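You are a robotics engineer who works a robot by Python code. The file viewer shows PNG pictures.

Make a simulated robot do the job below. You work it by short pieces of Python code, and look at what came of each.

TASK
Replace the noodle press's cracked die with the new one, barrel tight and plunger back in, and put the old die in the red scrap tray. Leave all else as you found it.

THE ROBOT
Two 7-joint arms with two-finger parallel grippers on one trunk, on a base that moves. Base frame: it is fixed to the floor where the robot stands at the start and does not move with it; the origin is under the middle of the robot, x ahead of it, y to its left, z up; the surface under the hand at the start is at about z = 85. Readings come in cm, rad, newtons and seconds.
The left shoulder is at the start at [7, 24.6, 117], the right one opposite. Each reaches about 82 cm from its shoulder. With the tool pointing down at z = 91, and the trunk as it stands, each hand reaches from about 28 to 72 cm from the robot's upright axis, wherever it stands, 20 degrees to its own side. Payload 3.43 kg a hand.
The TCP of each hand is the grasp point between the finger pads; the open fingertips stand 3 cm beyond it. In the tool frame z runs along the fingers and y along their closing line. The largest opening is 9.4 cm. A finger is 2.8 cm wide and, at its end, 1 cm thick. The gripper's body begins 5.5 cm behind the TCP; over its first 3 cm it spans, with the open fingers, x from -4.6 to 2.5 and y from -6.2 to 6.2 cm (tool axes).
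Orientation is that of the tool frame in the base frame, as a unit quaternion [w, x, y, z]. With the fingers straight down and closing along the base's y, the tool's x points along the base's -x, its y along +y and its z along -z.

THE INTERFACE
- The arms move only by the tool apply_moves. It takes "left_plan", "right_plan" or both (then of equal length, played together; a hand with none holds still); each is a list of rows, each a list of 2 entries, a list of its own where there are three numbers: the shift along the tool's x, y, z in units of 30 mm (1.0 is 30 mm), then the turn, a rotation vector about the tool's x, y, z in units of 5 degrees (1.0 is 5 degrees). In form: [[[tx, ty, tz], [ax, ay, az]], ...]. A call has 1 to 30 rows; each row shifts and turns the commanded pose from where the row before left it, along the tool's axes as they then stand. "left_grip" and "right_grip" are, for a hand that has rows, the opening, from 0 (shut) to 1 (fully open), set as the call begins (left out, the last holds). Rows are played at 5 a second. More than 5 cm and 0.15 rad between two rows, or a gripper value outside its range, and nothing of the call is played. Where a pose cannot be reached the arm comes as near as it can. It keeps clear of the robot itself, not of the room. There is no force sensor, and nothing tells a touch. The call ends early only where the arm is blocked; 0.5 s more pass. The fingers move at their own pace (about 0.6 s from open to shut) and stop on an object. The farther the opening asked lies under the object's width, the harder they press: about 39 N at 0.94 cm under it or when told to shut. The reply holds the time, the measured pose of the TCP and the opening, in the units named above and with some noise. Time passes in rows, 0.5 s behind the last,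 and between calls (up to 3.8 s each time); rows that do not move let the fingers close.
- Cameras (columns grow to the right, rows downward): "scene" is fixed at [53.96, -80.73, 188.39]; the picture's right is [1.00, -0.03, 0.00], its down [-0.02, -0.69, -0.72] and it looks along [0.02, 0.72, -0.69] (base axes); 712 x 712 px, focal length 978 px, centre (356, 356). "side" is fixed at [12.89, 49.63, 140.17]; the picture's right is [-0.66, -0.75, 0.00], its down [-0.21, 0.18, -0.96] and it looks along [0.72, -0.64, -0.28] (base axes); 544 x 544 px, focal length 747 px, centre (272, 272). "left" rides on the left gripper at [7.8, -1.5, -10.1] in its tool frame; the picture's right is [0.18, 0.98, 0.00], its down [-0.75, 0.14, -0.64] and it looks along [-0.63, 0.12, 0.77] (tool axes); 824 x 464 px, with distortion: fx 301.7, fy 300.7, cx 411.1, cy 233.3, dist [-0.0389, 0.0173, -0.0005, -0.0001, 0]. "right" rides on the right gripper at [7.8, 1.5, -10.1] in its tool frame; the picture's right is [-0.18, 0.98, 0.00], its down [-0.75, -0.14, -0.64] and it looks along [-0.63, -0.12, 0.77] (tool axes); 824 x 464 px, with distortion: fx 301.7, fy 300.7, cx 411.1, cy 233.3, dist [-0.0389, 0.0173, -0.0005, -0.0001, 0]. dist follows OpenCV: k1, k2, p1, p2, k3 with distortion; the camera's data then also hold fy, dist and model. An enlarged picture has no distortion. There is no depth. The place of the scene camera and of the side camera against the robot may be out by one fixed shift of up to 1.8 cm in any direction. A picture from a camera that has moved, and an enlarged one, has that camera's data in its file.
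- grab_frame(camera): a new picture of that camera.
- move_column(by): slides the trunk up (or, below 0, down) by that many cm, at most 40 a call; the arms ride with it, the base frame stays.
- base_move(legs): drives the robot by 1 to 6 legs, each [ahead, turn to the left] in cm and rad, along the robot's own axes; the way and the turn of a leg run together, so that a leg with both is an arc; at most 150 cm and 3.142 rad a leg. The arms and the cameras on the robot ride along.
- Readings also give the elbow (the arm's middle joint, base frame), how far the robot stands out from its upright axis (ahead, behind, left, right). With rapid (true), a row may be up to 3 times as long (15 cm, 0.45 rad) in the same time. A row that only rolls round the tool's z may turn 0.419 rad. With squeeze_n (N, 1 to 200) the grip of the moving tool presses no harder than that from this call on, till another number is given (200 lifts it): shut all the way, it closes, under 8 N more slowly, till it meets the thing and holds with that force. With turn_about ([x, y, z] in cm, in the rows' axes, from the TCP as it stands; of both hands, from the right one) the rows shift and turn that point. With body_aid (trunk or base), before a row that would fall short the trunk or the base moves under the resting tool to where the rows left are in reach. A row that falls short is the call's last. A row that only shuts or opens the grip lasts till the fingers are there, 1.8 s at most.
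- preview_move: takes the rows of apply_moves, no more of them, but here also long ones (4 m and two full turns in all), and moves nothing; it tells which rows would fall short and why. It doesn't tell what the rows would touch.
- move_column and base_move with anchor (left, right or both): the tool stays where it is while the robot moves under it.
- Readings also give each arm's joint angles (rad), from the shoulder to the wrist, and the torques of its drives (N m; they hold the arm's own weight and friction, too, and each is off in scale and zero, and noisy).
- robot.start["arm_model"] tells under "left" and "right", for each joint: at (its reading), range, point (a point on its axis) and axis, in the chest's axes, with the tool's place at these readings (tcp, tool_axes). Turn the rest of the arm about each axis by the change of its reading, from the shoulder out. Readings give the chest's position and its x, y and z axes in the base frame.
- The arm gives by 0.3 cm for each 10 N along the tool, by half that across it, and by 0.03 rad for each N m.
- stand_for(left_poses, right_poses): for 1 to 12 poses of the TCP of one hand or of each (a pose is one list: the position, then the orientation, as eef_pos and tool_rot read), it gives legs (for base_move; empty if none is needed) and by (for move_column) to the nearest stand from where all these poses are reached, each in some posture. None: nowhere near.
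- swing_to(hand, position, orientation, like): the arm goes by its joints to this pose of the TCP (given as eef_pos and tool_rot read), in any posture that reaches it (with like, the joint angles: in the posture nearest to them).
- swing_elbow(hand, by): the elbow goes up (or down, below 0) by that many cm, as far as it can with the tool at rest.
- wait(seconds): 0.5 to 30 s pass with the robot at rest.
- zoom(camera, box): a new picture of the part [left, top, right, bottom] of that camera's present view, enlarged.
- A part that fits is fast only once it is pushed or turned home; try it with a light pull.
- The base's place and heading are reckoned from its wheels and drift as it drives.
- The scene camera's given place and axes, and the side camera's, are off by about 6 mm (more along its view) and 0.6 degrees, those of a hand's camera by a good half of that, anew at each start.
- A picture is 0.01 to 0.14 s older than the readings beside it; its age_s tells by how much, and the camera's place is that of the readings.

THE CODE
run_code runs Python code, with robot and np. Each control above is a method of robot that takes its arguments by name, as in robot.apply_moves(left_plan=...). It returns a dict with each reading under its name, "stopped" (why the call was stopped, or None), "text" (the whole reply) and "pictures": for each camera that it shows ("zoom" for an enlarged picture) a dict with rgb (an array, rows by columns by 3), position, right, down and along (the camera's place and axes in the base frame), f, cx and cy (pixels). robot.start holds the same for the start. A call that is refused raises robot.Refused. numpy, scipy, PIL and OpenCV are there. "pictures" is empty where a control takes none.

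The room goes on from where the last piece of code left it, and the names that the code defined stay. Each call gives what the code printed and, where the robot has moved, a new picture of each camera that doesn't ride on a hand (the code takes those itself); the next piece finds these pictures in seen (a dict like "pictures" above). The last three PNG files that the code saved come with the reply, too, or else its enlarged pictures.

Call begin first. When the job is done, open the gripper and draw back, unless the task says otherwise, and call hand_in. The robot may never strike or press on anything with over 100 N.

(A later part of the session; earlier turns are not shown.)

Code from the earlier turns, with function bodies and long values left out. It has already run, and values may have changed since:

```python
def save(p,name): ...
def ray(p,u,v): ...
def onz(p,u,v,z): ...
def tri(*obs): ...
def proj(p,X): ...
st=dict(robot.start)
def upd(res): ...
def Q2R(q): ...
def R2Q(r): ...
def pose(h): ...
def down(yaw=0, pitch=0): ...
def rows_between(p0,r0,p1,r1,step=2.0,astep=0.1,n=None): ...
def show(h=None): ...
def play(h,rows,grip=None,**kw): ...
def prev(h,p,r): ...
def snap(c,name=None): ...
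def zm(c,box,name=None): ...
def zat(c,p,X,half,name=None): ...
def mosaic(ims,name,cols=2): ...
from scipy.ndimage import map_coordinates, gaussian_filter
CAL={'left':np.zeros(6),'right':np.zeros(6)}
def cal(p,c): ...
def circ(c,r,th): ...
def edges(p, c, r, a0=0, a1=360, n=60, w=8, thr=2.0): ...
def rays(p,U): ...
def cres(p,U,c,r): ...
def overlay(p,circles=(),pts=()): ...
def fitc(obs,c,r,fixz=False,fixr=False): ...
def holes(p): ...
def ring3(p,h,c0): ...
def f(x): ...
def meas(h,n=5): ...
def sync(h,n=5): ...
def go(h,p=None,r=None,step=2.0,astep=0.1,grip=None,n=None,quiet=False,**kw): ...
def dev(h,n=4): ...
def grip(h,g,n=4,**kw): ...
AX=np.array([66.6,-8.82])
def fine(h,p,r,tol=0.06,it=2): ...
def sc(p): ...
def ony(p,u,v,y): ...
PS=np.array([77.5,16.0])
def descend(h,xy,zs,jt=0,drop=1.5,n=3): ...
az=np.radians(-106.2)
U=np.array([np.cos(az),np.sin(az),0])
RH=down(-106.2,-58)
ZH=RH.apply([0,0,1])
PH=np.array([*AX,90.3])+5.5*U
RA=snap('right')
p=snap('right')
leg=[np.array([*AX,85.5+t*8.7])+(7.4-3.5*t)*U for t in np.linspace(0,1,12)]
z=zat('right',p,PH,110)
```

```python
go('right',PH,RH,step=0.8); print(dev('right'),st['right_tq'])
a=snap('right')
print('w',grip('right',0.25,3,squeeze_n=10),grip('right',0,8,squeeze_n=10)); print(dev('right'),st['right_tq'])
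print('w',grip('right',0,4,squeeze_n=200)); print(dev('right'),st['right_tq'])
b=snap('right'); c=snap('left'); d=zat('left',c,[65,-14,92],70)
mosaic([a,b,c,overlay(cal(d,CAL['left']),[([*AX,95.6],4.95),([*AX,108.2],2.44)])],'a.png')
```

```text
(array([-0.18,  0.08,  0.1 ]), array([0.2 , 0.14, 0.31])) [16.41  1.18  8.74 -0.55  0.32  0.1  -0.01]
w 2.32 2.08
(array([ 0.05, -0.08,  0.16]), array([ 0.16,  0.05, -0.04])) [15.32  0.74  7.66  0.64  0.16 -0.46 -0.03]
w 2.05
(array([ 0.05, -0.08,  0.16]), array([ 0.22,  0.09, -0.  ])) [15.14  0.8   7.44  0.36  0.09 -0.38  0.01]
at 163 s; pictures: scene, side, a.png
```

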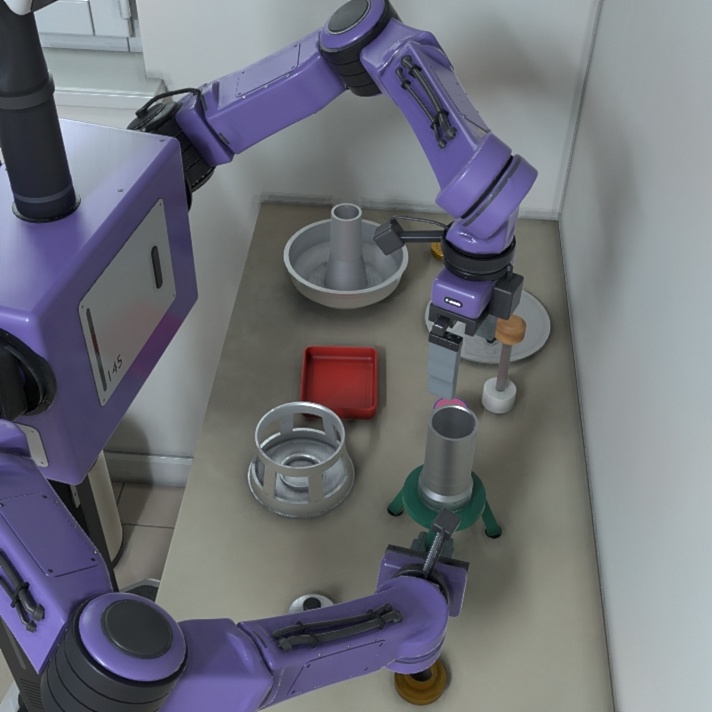

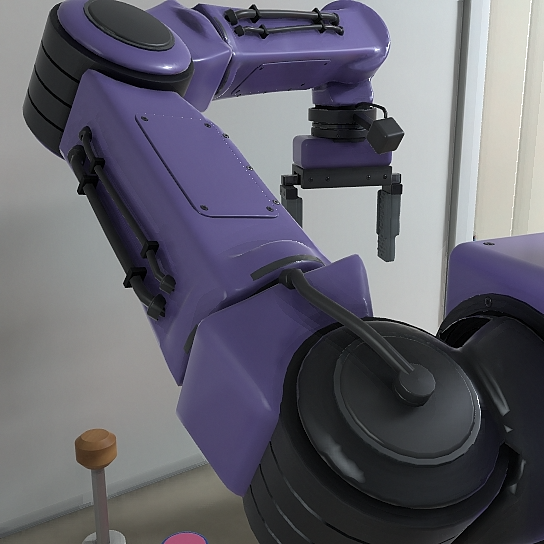

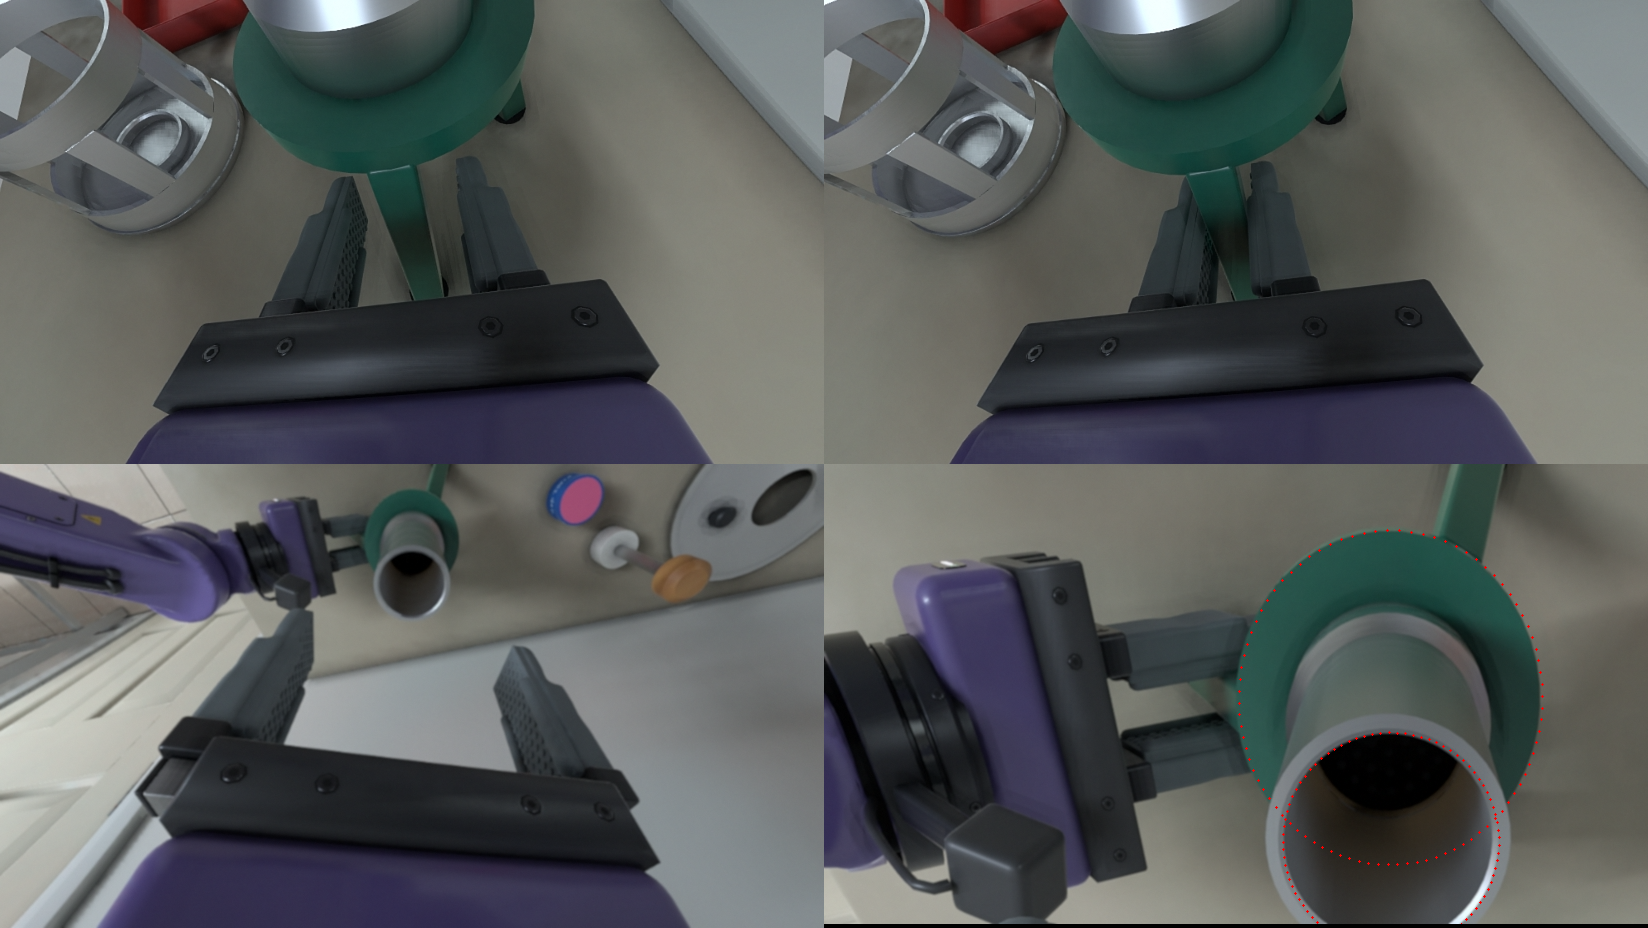

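```python
go('left',[*AX,116],down(-115),astep=0.14,grip=0.8)
go('left',[*AX,114],down(-200),astep=0.14)
go('left',[*AX,109],step=1.5)
fine('left',[*AX,105.0],down(-200)); show('left')
print(st['left_tq'])
print('w',grip('left',0,8,squeeze_n=15)); print(dev('left'),st['left_tq'])
print('w',grip('left',0,4,squeeze_n=200)); print(dev('left'),st['left_tq'])
BG=snap('left'); RG=snap('right'); mosaic([BG,RG],'a.png')
```

```text
fine left (array([-0.  , -0.07, -0.01]), array([-0.13, -0.09, -0.51]))
left p [ 66.6   -8.89 104.99] z [ 0. -0. -1.] y [-0.35 -0.94  0.  ] w 7.52 q [ 1.33  0.32  1.93  1.58 -0.95 -2.33 -1.14] tq [22.63 -0.98  6.97  0.83 -0.03  0.12  0.05]
[22.37 -1.08  6.73  0.93 -0.04  0.08  0.07]
w 5.52
(array([ 0.03, -0.02,  0.  ]), array([ 0.  , -0.  , -0.39])) [21.68 -2.49  6.67  1.4   0.11  0.78  0.08]
w 5.51
(array([ 0.03, -0.02, -0.01]), array([ 0.  , -0.  , -0.48])) [21.57 -2.51  6.69  1.35  0.14  0.8   0.08]
at 187 s; pictures: scene, side, a.png
```

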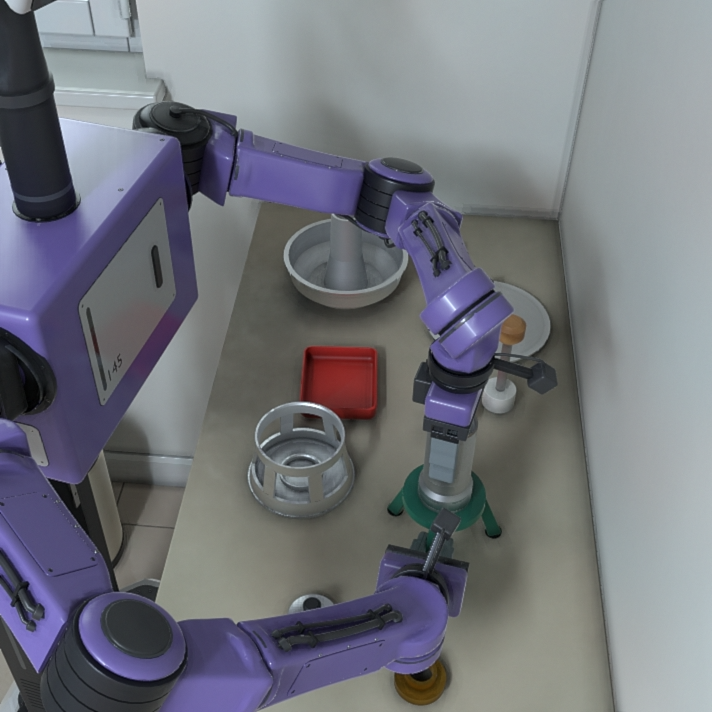

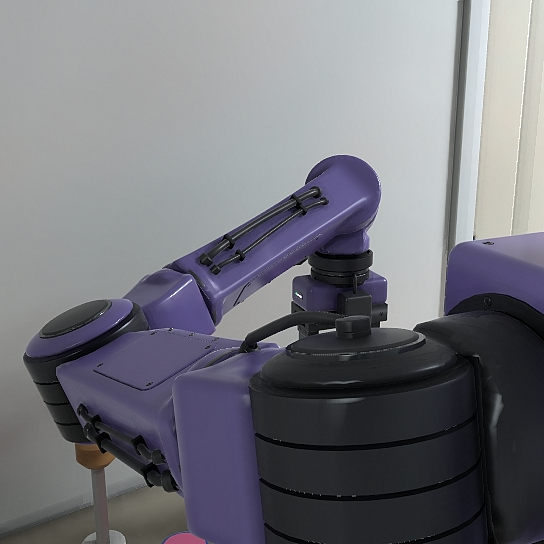

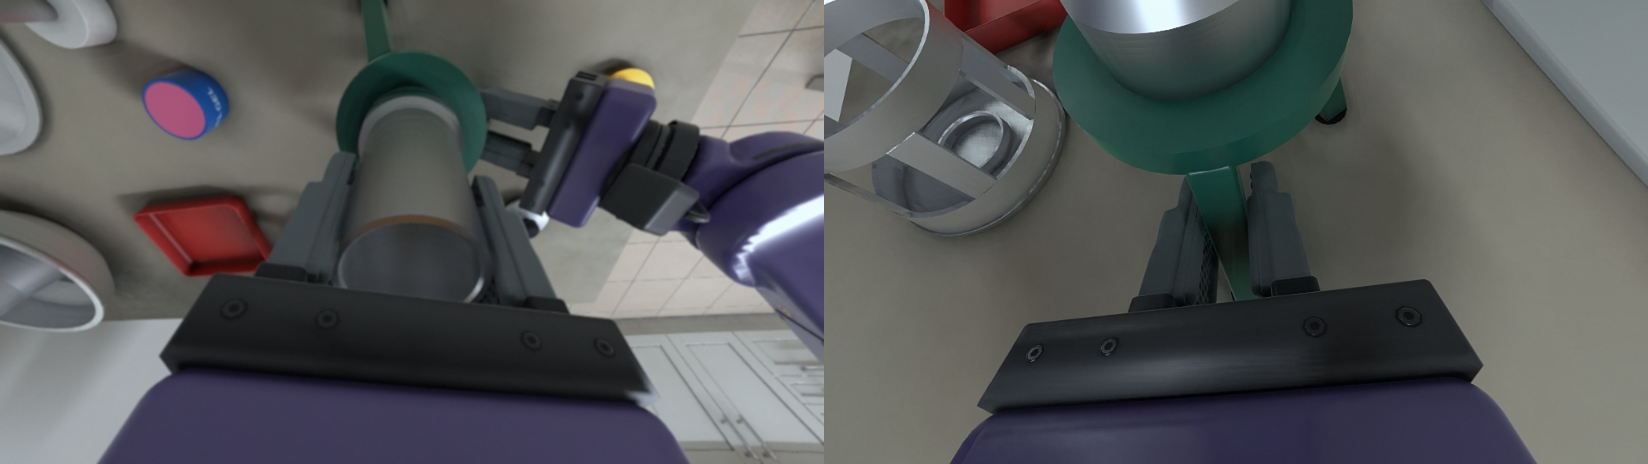

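```python
print(st['left_elbow'])
for yw in (-198,-196,-194,-191,-188,-184,-180,-170):
    go('left',[*AX,105.0],down(yw),astep=0.02,quiet=True); d=dev('left',2)
    print(yw,d[0],d[1],st['left_tq'],st['left_width'],'R',np.array(st['right_eef_pos']))
mosaic([snap('left'),snap('right')],'a.png')
```

```text
[61.4, 23.31, 115.83]
-198 [ 0.02 -0.02  0.  ] [-0.11  0.02 -1.  ] [22.09 -1.55  6.78  0.86 -0.17  0.91  0.34] 5.49 R [ 65.11 -14.19  90.45]
-196 [ 0.02 -0.01  0.  ] [-0.11  0.02 -1.02] [21.99 -1.52  7.09  0.84 -0.12  0.89  0.42] 5.49 R [ 65.1  -14.19  90.45]
-194 [ 0.01 -0.02  0.  ] [ 0.1  -0.13 -0.65] [22.2  -2.2   7.22  0.86 -0.29  1.2   0.36] 5.49 R [ 65.1  -14.2   90.45]
-191 [-0.01 -0.02  0.01] [ 0.   -0.   -0.71] [22.67 -2.71  7.25  1.   -0.11  1.25  0.27] 5.49 R [ 65.1  -14.2   90.45]
-188 [-0.03 -0.03  0.01] [-0.   -0.06 -0.83] [21.93 -2.69  7.16  0.92 -0.18  1.35  0.35] 5.49 R [ 65.09 -14.2   90.45]
-184 [-0.03 -0.03  0.01] [ 0.   -0.   -0.81] [22.2  -2.88  7.62  0.52 -0.14  1.26  0.32] 5.49 R [ 65.09 -14.2   90.44]
-180 [ 0.07 -0.05 -0.12] [ 0.   -0.06 -0.4 ] [22.05 -2.9   7.37  0.62 -0.13  1.43  0.2 ] 5.49 R [ 65.09 -14.19  90.44]
-170 [ 0.06 -0.03 -0.11] [-0.23 -0.02 -0.13] [22.17 -1.93  7.22  0.66 -0.13  0.78  0.07] 5.49 R [ 65.08 -14.18  90.44]
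at 203 s; pictures: scene, side, a.png
```

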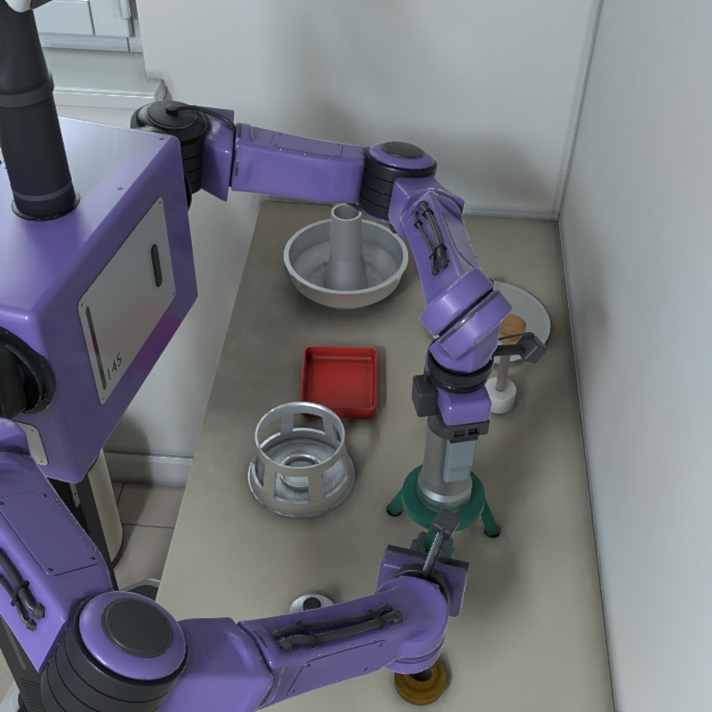

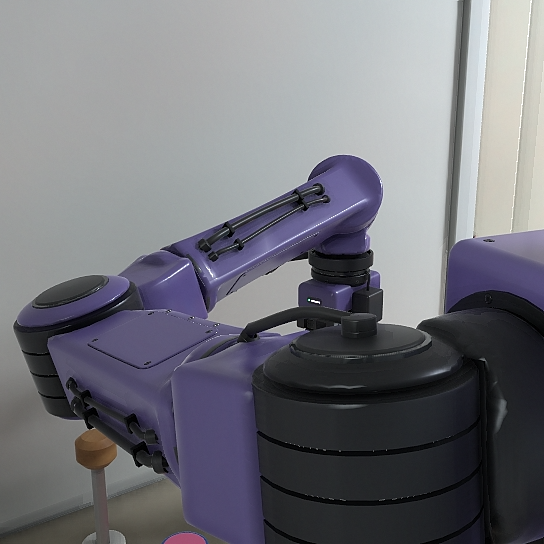

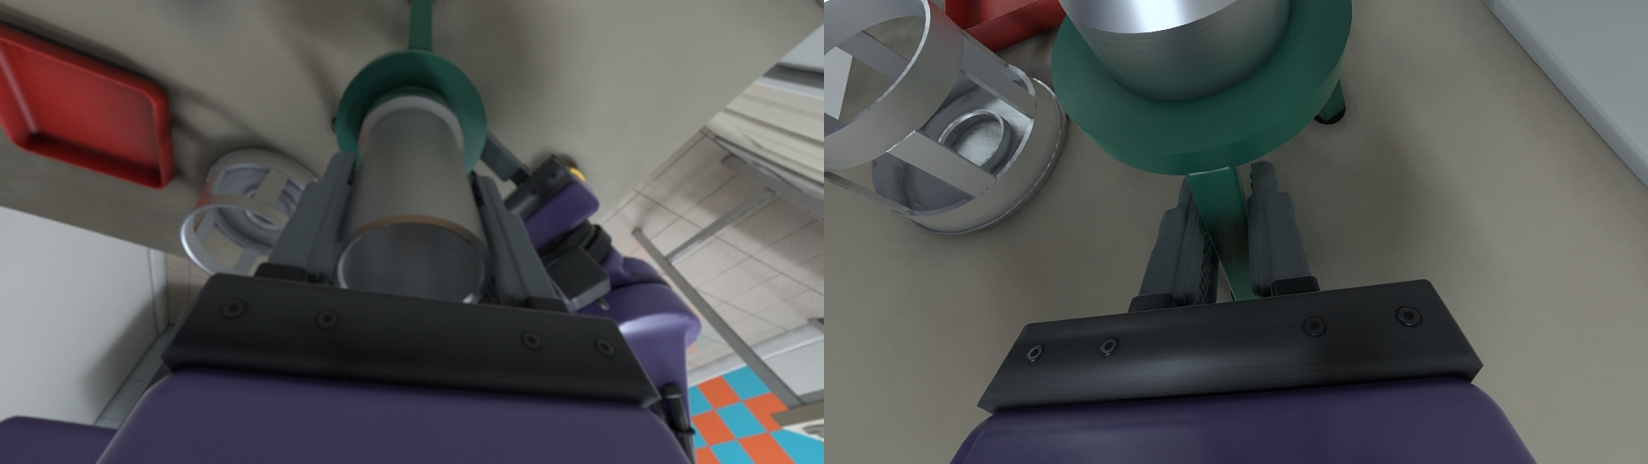

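```python
RC=[snap('right')]
zz=105.0
for yw in range(-140,41,30):
    zz+=0.03
    go('left',[*AX,zz],down(yw),astep=0.07,quiet=True); d=dev('left',3)
    print(yw,round(zz,2),d[0],d[1],st['left_tq'],st['left_width'],st['left_elbow'],st['left_joint angles'][5:])
    if np.linalg.norm(d[0])>0.4 or abs(st['left_tq'][6])>0.5: break
RC.append(snap('right'))
mosaic([snap('left'),RC[-1]],'a.png')
```

```text
-140 105.03 [ 0.07 -0.04 -0.11] [-0.04  0.11 -0.38] [22.56 -2.38  7.84 -0.33 -0.11  1.05  0.13] 5.49 [61.87, 24.22, 119.91] [-2.114, -0.204]
-110 105.06 [ 0.11 -0.01  0.04] [-0.07  0.09 -0.52] [21.44 -0.73  6.97 -1.32 -0.44  0.73  0.12] 5.49 [61.61, 24.43, 121.79] [-1.997, 0.251]
-80 105.09 [ 0.12 -0.03  0.04] [ 0.07  0.09 -0.18] [21.32 -1.74  7.06 -1.58 -0.3   1.12  0.1 ] 5.49 [61.84, 24.29, 123.78] [-1.923, 0.738]
-50 105.12 [ 0.09 -0.01  0.03] [ 0.   -0.09 -0.41] [20.22 -0.92  7.04 -1.45 -0.18  1.04  0.03] 5.49 [61.46, 24.35, 125.41] [-1.834, 1.21]
-20 105.15 [ 0.01 -0.02  0.  ] [-0.11  0.02 -0.28] [21.15 -0.72  7.61 -2.75 -0.16  1.68  0.07] 5.49 [61.14, 24.09, 127.6] [-1.74, 1.676]
10 105.18 [ 0.02 -0.04  0.  ] [ 0.11  0.09 -0.36] [19.64 -0.51  6.12 -3.15 -0.35  1.43  0.05] 5.49 [60.88, 23.62, 129.8] [-1.655, 2.14]
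40 105.21 [ 0.02 -0.04 -0.01] [ 0.11  0.04 -0.12] [19.38 -0.1   5.87 -3.61 -0.35  1.45  0.12] 5.49 [59.72, 23.12, 131.75] [-1.559, 2.597]
at 228 s; pictures: scene, side, a.png
```

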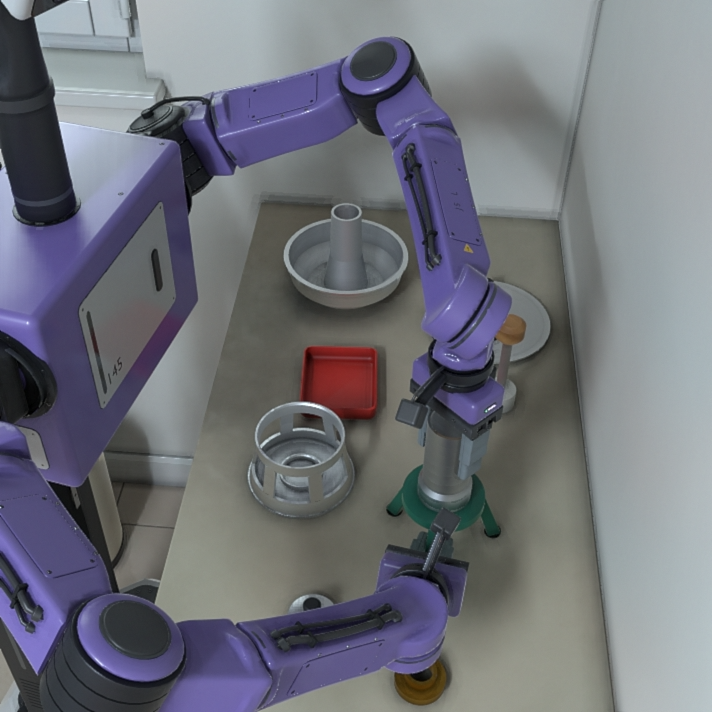

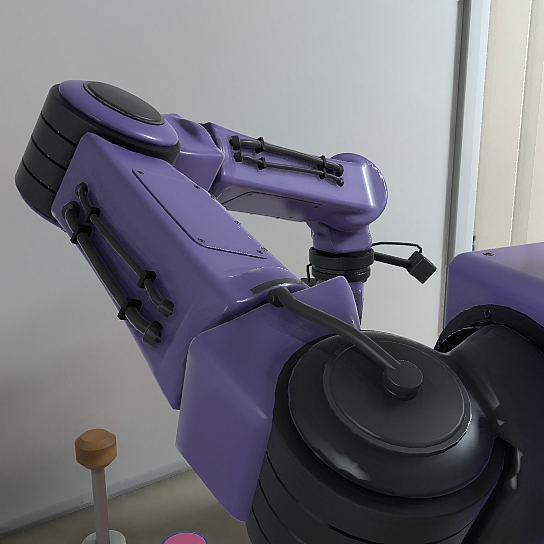

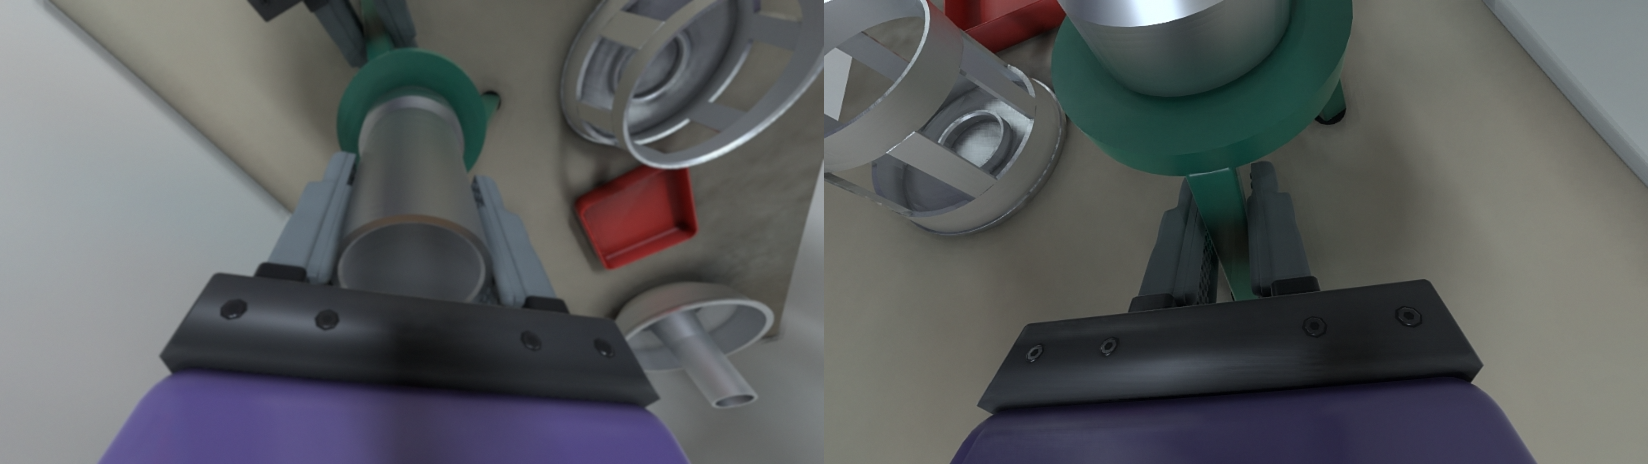

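```python
def collar(p=None):
    # row of the collar's bright upper edge in the right camera
    p=p or snap('right'); g=gaussian_filter(p['rgb'].astype(float).mean(2)[:110,315:335].mean(1),0.8)
    dg=-np.diff(g); i=dg.argmax(); 
    if 0<i<len(dg)-1: i=i+0.5*(dg[i-1]-dg[i+1])/(dg[i-1]-2*dg[i]+dg[i+1])
    return round(float(i),2)
print(collar(RG),collar(RC[0]),collar(RC[1]))
for v in (collar(RG),collar(RC[1])):
    o,d=ray(RG,325,v+.5); a=d[:2]@d[:2];b=2*d[:2]@(o[:2]-AX);c=(o[:2]-AX)@(o[:2]-AX)-3.3**2;t=(-b-np.sqrt(b*b-4*a*c))/2/a;print(o+t*d)
go('left',[*AX,zz+0.25],step=0.2,quiet=True); d=dev('left',3); print(d,st['left_tq'],collar())
go('left',[*AX,zz],step=0.2,quiet=True); d=dev('left',3); print(d,st['left_tq'],collar())
```

```text
31.58 31.02 24.28
[ 65.19 -11.8   97.74]
[ 65.26 -11.83  97.91]
(array([-0.02, -0.09, -0.27]), array([ 0.11,  0.04, -0.12])) [21.79  0.96  6.69 -4.33 -0.41  0.91  0.09] 24.12
(array([-0.03, -0.08, -0.02]), array([ 0.  ,  0.  , -0.12])) [19.4   0.53  5.48 -3.82 -0.36  0.99  0.1 ] 24.28
at 232 s; pictures: scene, side
```

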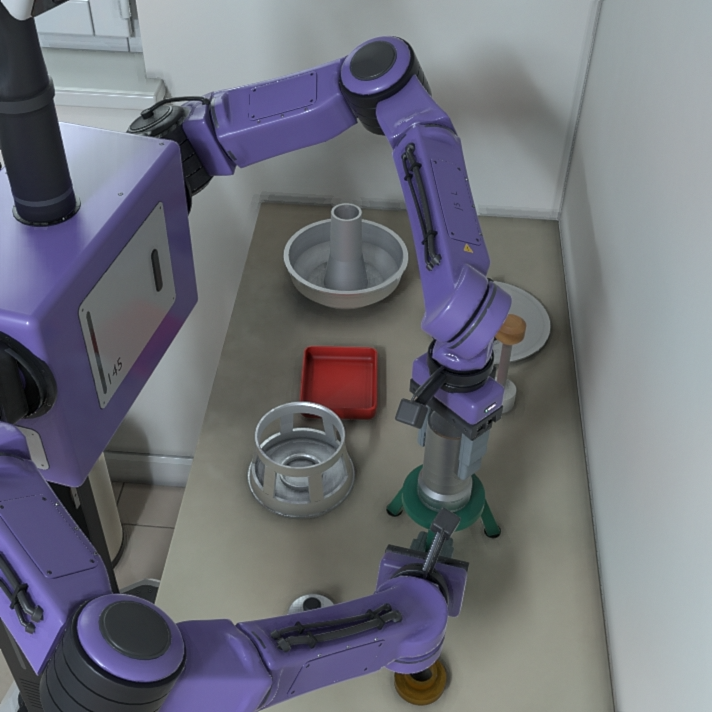

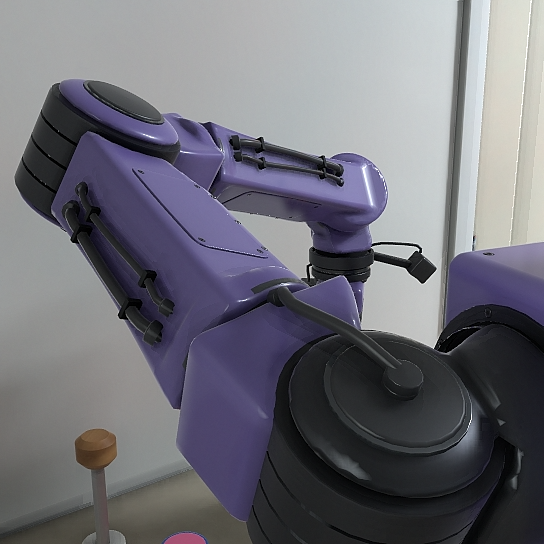

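```python
TOT=240
def rewind(y0,y1,z):
    grip('left',0.8,4)
    go('left',[*AX,z],down((y0+y1)/2),astep=0.14); go('left',[*AX,z],down(y1),astep=0.14)
    d=dev('left',2); 
    grip('left',0,7,squeeze_n=15); w=grip('left',0,3,squeeze_n=200); print('regrip',w,d,st['left_elbow'],collar())
rewind(40,-200,zz)
z0=zz
for yw in range(-170,41,30):
    zz=z0+0.1+(yw+200)/360*0.3
    go('left',[*AX,zz],down(yw),astep=0.07,quiet=True); d=dev('left',2); c=collar()
    print(TOT+yw+200,round(zz,2),d[0],d[1],st['left_tq'],c,'exp',round(31.58-0.0304*(TOT+yw+200),2))
    if np.linalg.norm(d[0])>0.4 or abs(st['left_tq'][6])>0.5 or c<31.58-0.0304*(TOT+yw+200)-2.5: break
TOT+=yw+200
mosaic([snap('left'),snap('right')],'a.png')
```

```text
regrip 5.65 (array([ 0.08, -0.1 , -0.28]), array([-0.17, -0.32, -0.09])) [61.38, 23.28, 115.59] 24.28
270 105.34 [ 0.12 -0.1  -0.4 ] [ 0.12 -0.1  -0.48] [23.29 -2.83  8.34  0.59  0.17  1.4   0.07] 23.25 exp 23.37
at 248 s; pictures: scene, side, a.png
```

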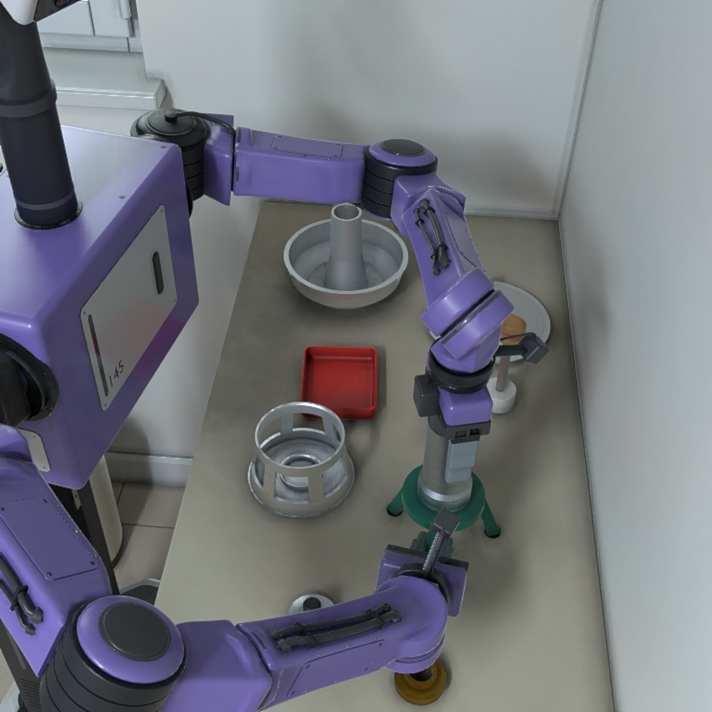

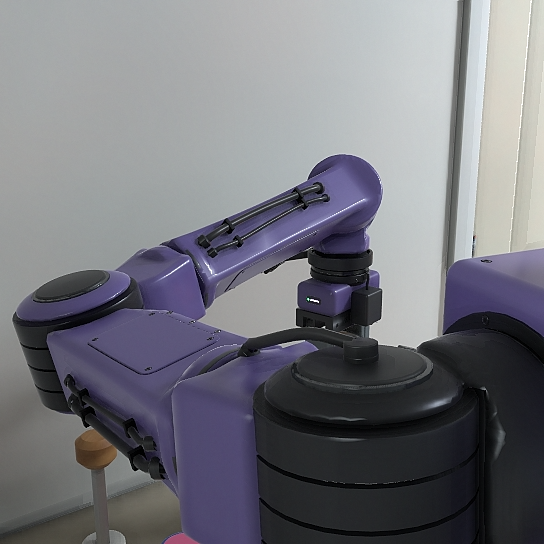

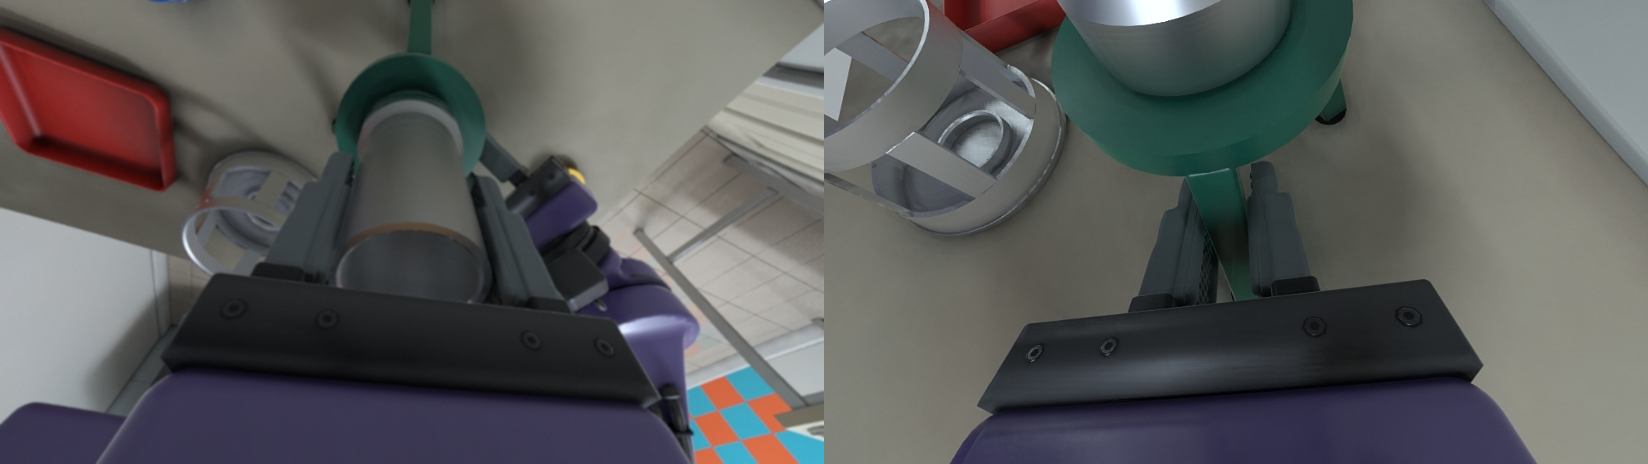

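```python
T0=TOT-30
for yw in range(-140,41,30):
    zz=z0+0.1+(yw+200)/360*0.27
    go('left',[*AX,zz],down(yw),astep=0.07,quiet=True); d=dev('left',2); c=collar()
    print(T0+yw+200,round(zz,2),d[0],d[1],st['left_tq'],c,'exp',round(31.58-0.0304*(T0+yw+200),2))
    if np.linalg.norm(d[0])>0.65 or abs(st['left_tq'][6])>0.5 or c<31.58-0.0304*(T0+yw+200)-2.5: break
TOT=T0+yw+200
mosaic([snap('left'),snap('right')],'a.png')
```

```text
300 105.36 [ 0.27  0.18 -0.31] [ 0.08 -0.22 -0.12] [23.89 -2.59  8.59  0.43 -0.03  1.39  0.06] 22.2 exp 22.46
330 105.38 [ 0.22  0.2  -0.3 ] [ 0.03  0.16 -0.46] [23.41 -1.86  8.73 -0.94  0.01  1.4   0.09] 21.27 exp 21.55
360 105.4 [ 0.06  0.03 -0.33] [ 0.07  0.09 -0.51] [22.77 -1.33  8.02 -1.99 -0.21  1.25  0.12] 20.21 exp 20.64
390 105.42 [ 0.06 -0.01 -0.26] [ 0.    0.   -0.31] [22.56 -0.45  7.96 -2.77 -0.36  1.36  0.12] 18.95 exp 19.72
420 105.45 [ 0.02 -0.05 -0.27] [ 0.07 -0.25 -0.39] [22.82  0.56  7.28 -3.6  -0.45  0.74  0.15] 17.81 exp 18.81
450 105.47 [-0.23 -0.01 -0.2 ] [ 0.02 -0.23 -0.36] [21.97  1.29  6.63 -4.46 -0.44  0.93  0.11] 16.39 exp 17.9
480 105.49 [-0.21 -0.06 -0.2 ] [ 0.15 -0.07 -0.48] [20.59  1.66  5.45 -4.97 -0.39  1.01  0.1 ] 15.27 exp 16.99
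at 269 s; pictures: scene, side, a.png
```

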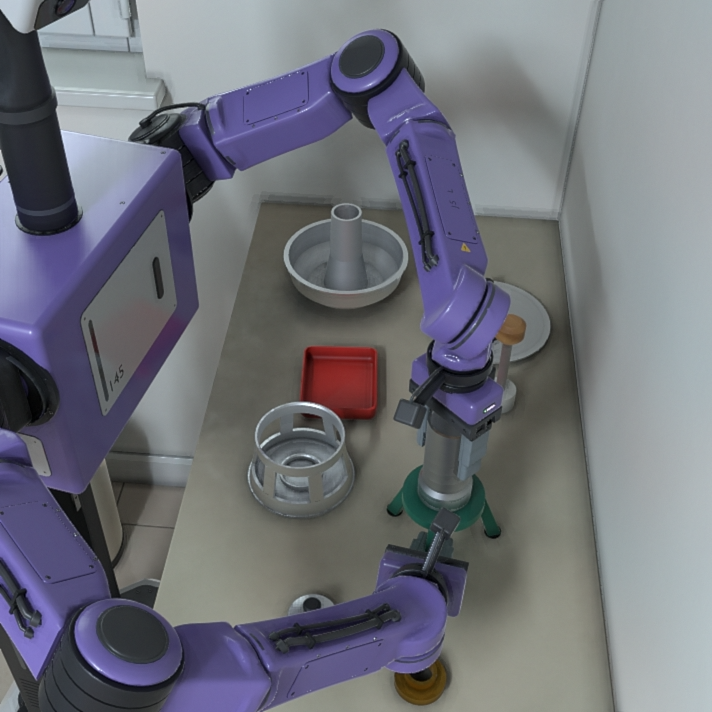

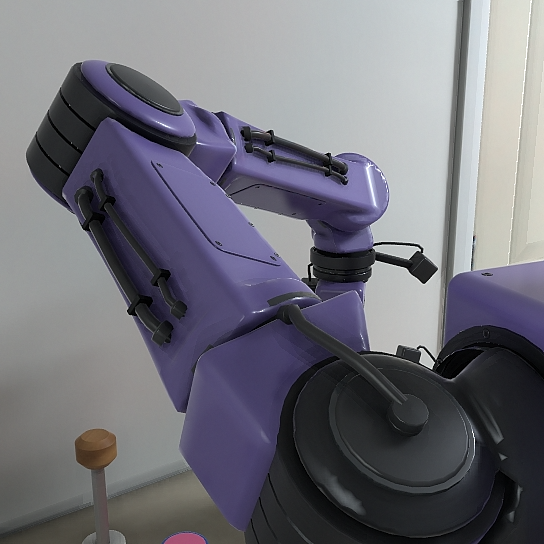

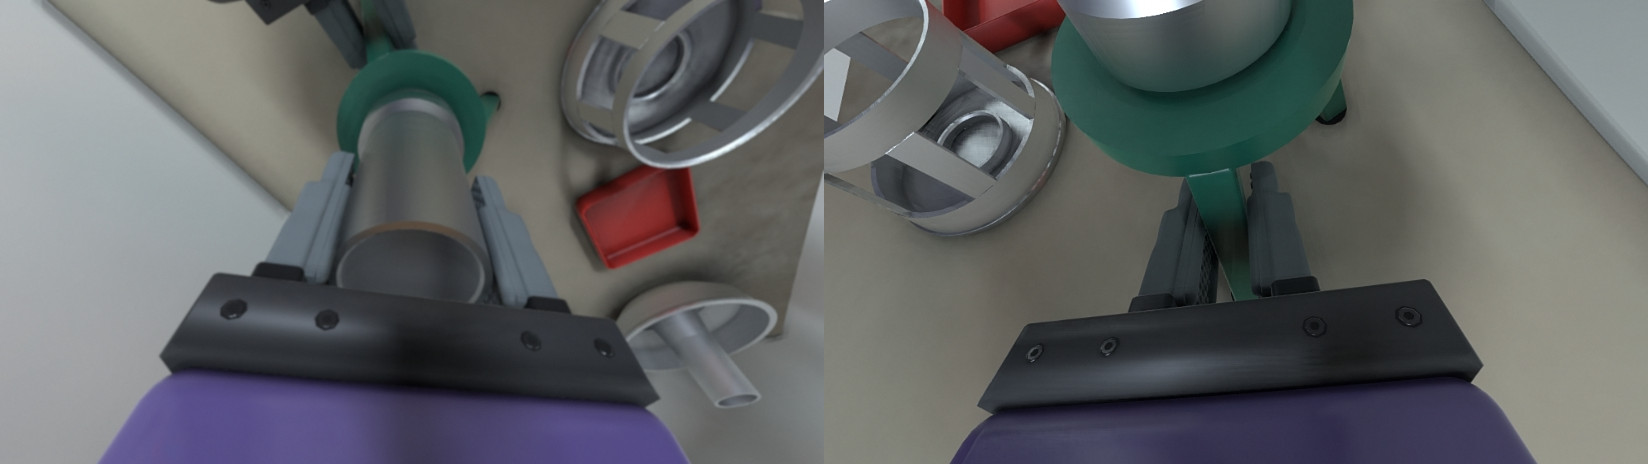

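```python
print(st['chest position'],st['right_eef_pos'],st['right_joint torques'])
go('left',[*AX,zz+0.25],step=0.2,quiet=True); d=dev('left',3); print(d,st['left_tq'],collar())
```

```text
[18.85, 4.19, 119.82] [65.07, -14.15, 90.42] [15.44, -0.35, 7.34, 1.68, 0.21, -0.59, 0.16]
(array([-0.1 ,  0.  , -0.54]), array([ 0.04, -0.11, -0.48])) [24.13  2.24  6.94 -5.28 -0.39  0.79  0.1 ] 15.08
at 271 s; pictures: scene, side
```

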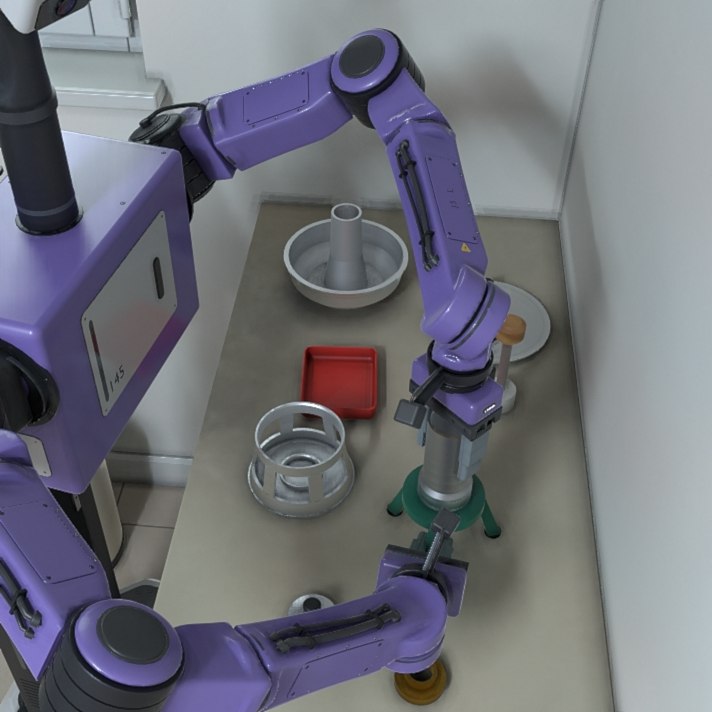

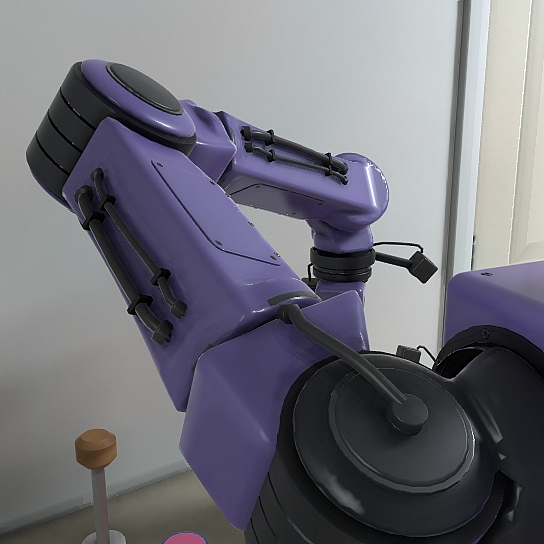

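```python
go('left',[*AX,zz],step=0.2,quiet=True)
def rewind(y0,y1,z):
    grip('left',0.8,4)
    go('left',None,down((y0+y1)/2),astep=0.14,quiet=True); go('left',None,down(y1),astep=0.14,quiet=True)
    fine('left',[*AX,z],down(y1),it=1)
    grip('left',0,7,squeeze_n=15); w=grip('left',0,3,squeeze_n=200); print('regrip',w,dev('left',2),st['left_tq'],st['left_elbow'],collar())
z0=105.4; rewind(40,-200,z0)
T0=TOT; cl=collar()
for yw in range(-180,41,20):
    zz=z0+0.15+(yw+200)/360*0.3
    go('left',[*AX,zz],down(yw),astep=0.07,quiet=True); d=dev('left',2); c=collar()
    print(T0+yw+200,round(zz,2),d[0],d[1],st['left_tq'],c)
    if np.linalg.norm(d[0])>0.65 or abs(st['left_tq'][6])>0.5 or c<cl-2.2: break
    cl=c
TOT=T0+yw+200
mosaic([snap('left'),snap('right')],'a.png')
```

```text
fine left (array([-0.02,  0.1 ,  0.08]), array([ 0.19, -0.27,  0.08]))
regrip 5.58 (array([-0.09, -0.06,  0.15]), array([-0.15, -0.21,  0.08])) [22.09  0.7   6.4   0.05 -0.27 -0.6   0.11] [61.65, 23.37, 116.45] 14.35
500 105.57 [-0.09 -0.07  0.  ] [-0.   -0.    0.06] [25.55  0.37  8.59 -0.16 -0.46 -0.21  0.06] 13.8
520 105.58 [-0.09 -0.08  0.01] [-0.02  0.11  0.15] [26.2  -0.3   8.91 -0.49 -0.56 -0.35  0.11] 12.88
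540 105.6 [ 0.1  -0.05 -0.  ] [ 0.11  0.04 -0.01] [25.91  0.22  8.87 -1.1  -0.43 -0.24  0.1 ] 11.81
560 105.62 [ 0.09 -0.06  0.  ] [ 0.11 -0.2   0.16] [25.19 -0.92  8.95 -0.55  0.12  0.15  0.05] 11.04
580 105.63 [ 0.1  -0.06 -0.  ] [ 0.16 -0.01  0.02] [24.7  -0.66  9.09 -0.63  0.11  0.26  0.05] 9.98
600 105.65 [ 0.12 -0.06  0.  ] [0.16 0.01 0.14] [25.56  0.8   8.92 -2.16 -0.42 -0.06  0.1 ] 9.13
620 105.67 [-0.06 -0.08 -0.01] [0.06 0.1  0.1 ] [23.81  0.73  7.79 -2.13 -0.42 -0.05  0.08] 8.36
640 105.68 [-0.08 -0.08 -0.  ] [-0.11  0.04  0.27] [24.45  0.17  8.46 -2.05  0.08  0.2   0.12] 7.22
660 105.7 [-0.08 -0.08 -0.  ] [ 0.    0.   -0.04] [22.84 -0.12  7.59 -2.06  0.2   0.31  0.1 ] 6.41
680 105.72 [-0.04 -0.01 -0.01] [0.   0.   0.11] [22.73  0.19  7.16 -2.42  0.19  0.3   0.12] 5.75
700 105.73 [-0.03  0.   -0.01] [0.   0.   0.04] [21.12  0.61  6.08 -2.77 -0.14  0.28  0.12] 4.48
720 105.75 [-0.03  0.   -0.01] [ 0.    0.   -0.01] [23.    1.7   6.4  -4.22 -0.27  0.07  0.15] 3.68
at 319 s; pictures: scene, side, a.png
```

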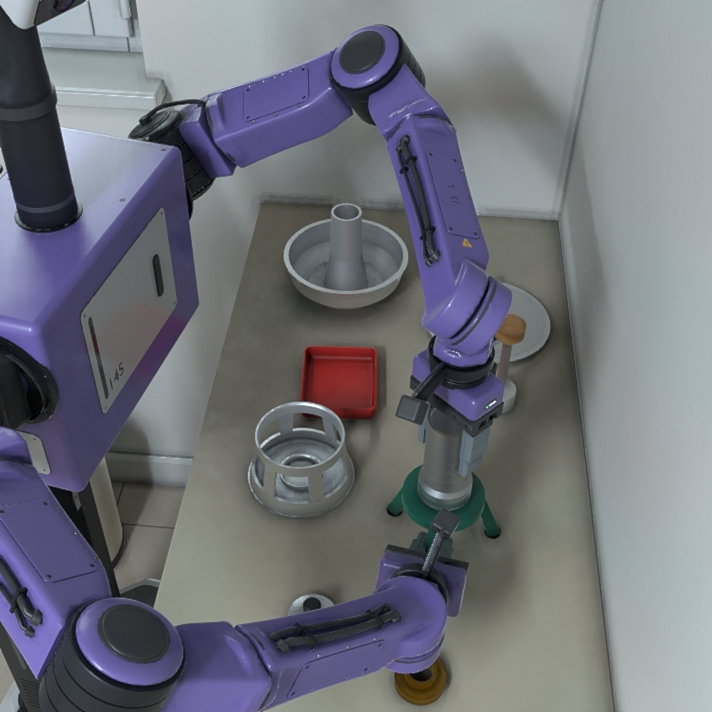

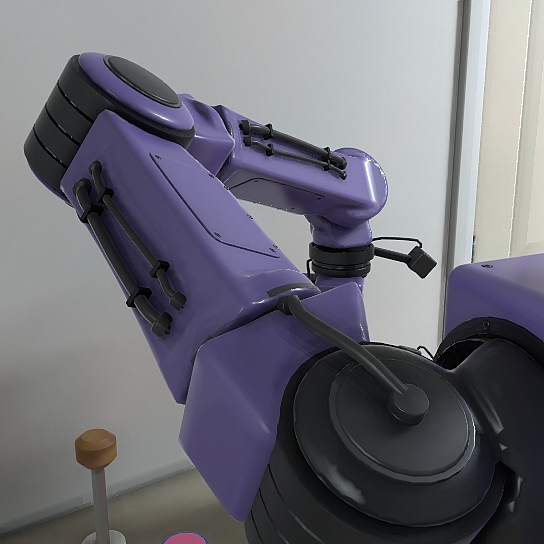

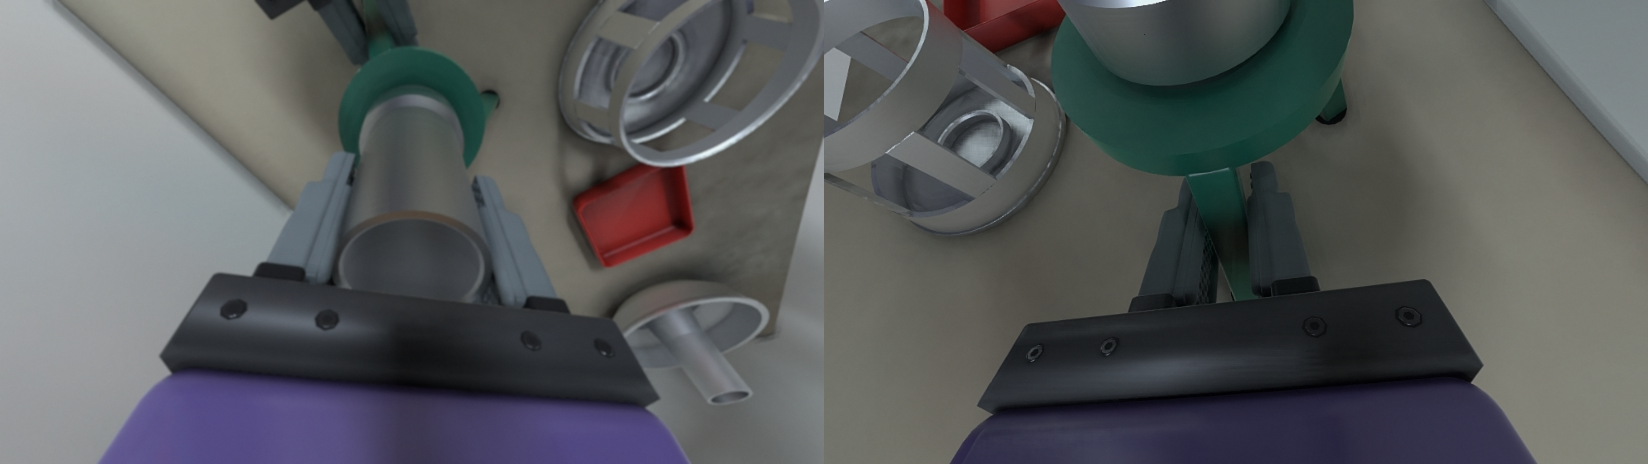

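```python
def low(p=None):
    p=p or snap('right'); im=p['rgb'].astype(float)[:125,335:352].mean(1); g=gaussian_filter(im[:,0],0.8)
    dg=-np.diff(g); i=dg[45:].argmax()+45
    if 0<i<len(dg)-1: i=i+0.5*(dg[i-1]-dg[i+1])/(dg[i-1]-2*dg[i]+dg[i+1])
    return round(float(i),2)
print(low(RG),low(RC[1]),low())
go('left',[*AX,zz+0.2],step=0.2,quiet=True); d=dev('left',3); print(d,st['left_tq'],collar(),low())
zm('right',[230,0,530,170],'a.png')
```

```text
98.7 95.75 84.57
(array([-0.04,  0.  , -0.21]), array([ 0.15, -0.07,  0.13])) [26.11  1.44  8.23 -4.5   0.06  0.15  0.12] 3.54 84.54
at 321 s; pictures: scene, side, a.png
```

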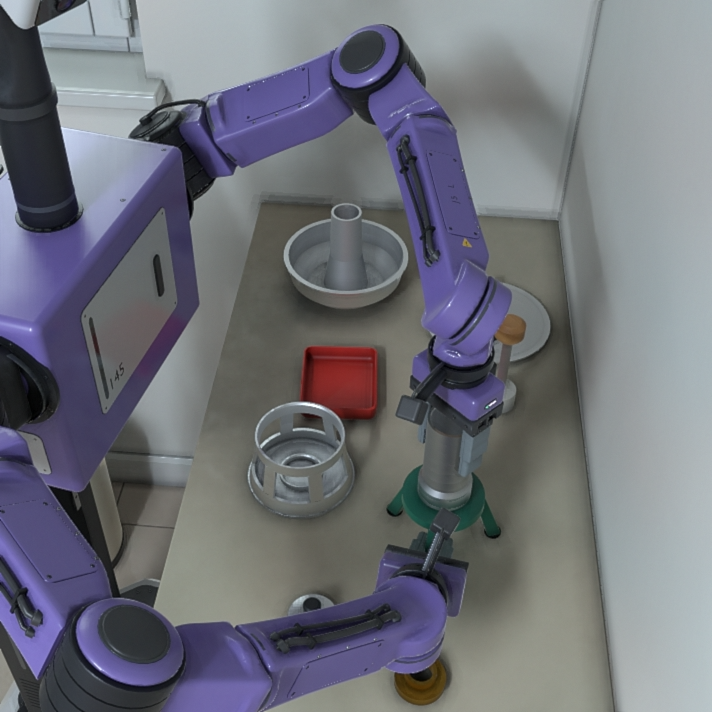

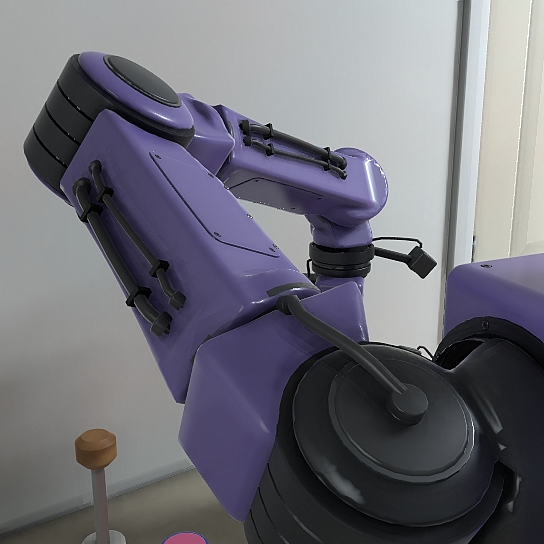

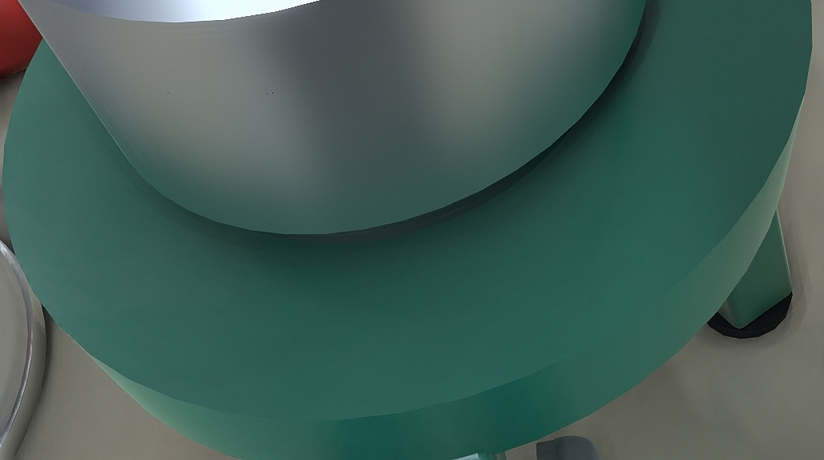

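```python
go('left',[*AX,zz-0.1],step=0.2,quiet=True)
def stroke_out(z0,bias=0.15):
    global TOT,zz,yw
    rewind(40,-200,z0)
    T0=TOT; cl=low()
    for yw in range(-180,41,20):
        zz=z0+bias+(yw+200)/360*0.32
        go('left',[*AX,zz],down(yw),astep=0.07,quiet=True); d=dev('left',2); c=low()
        print(T0+yw+200,round(zz,2),d[0],d[1],st['left_tq'],c)
        if np.linalg.norm(d[0])>0.65 or abs(st['left_tq'][6])>0.5 or c<cl-1.6: break
        cl=c
    TOT=T0+yw+200
stroke_out(105.6)
mosaic([snap('left'),snap('right')],'a.png')
```

```text
fine left (array([ 0.11,  0.09, -0.04]), array([-0.41,  0.31,  0.3 ]))
regrip 5.54 (array([ 0.03, -0.05,  0.13]), array([0.02, 0.11, 0.08])) [21.41  0.53  6.96  0.26 -0.44 -0.32  0.01] [61.8, 23.18, 116.77] 3.01
740 105.77 [ 0.11 -0.04 -0.13] [-0.34  0.29 -0.  ] [25.73  0.35  8.59 -0.35 -0.51 -0.77  0.1 ] 81.83
at 343 s; pictures: scene, side, a.png
```

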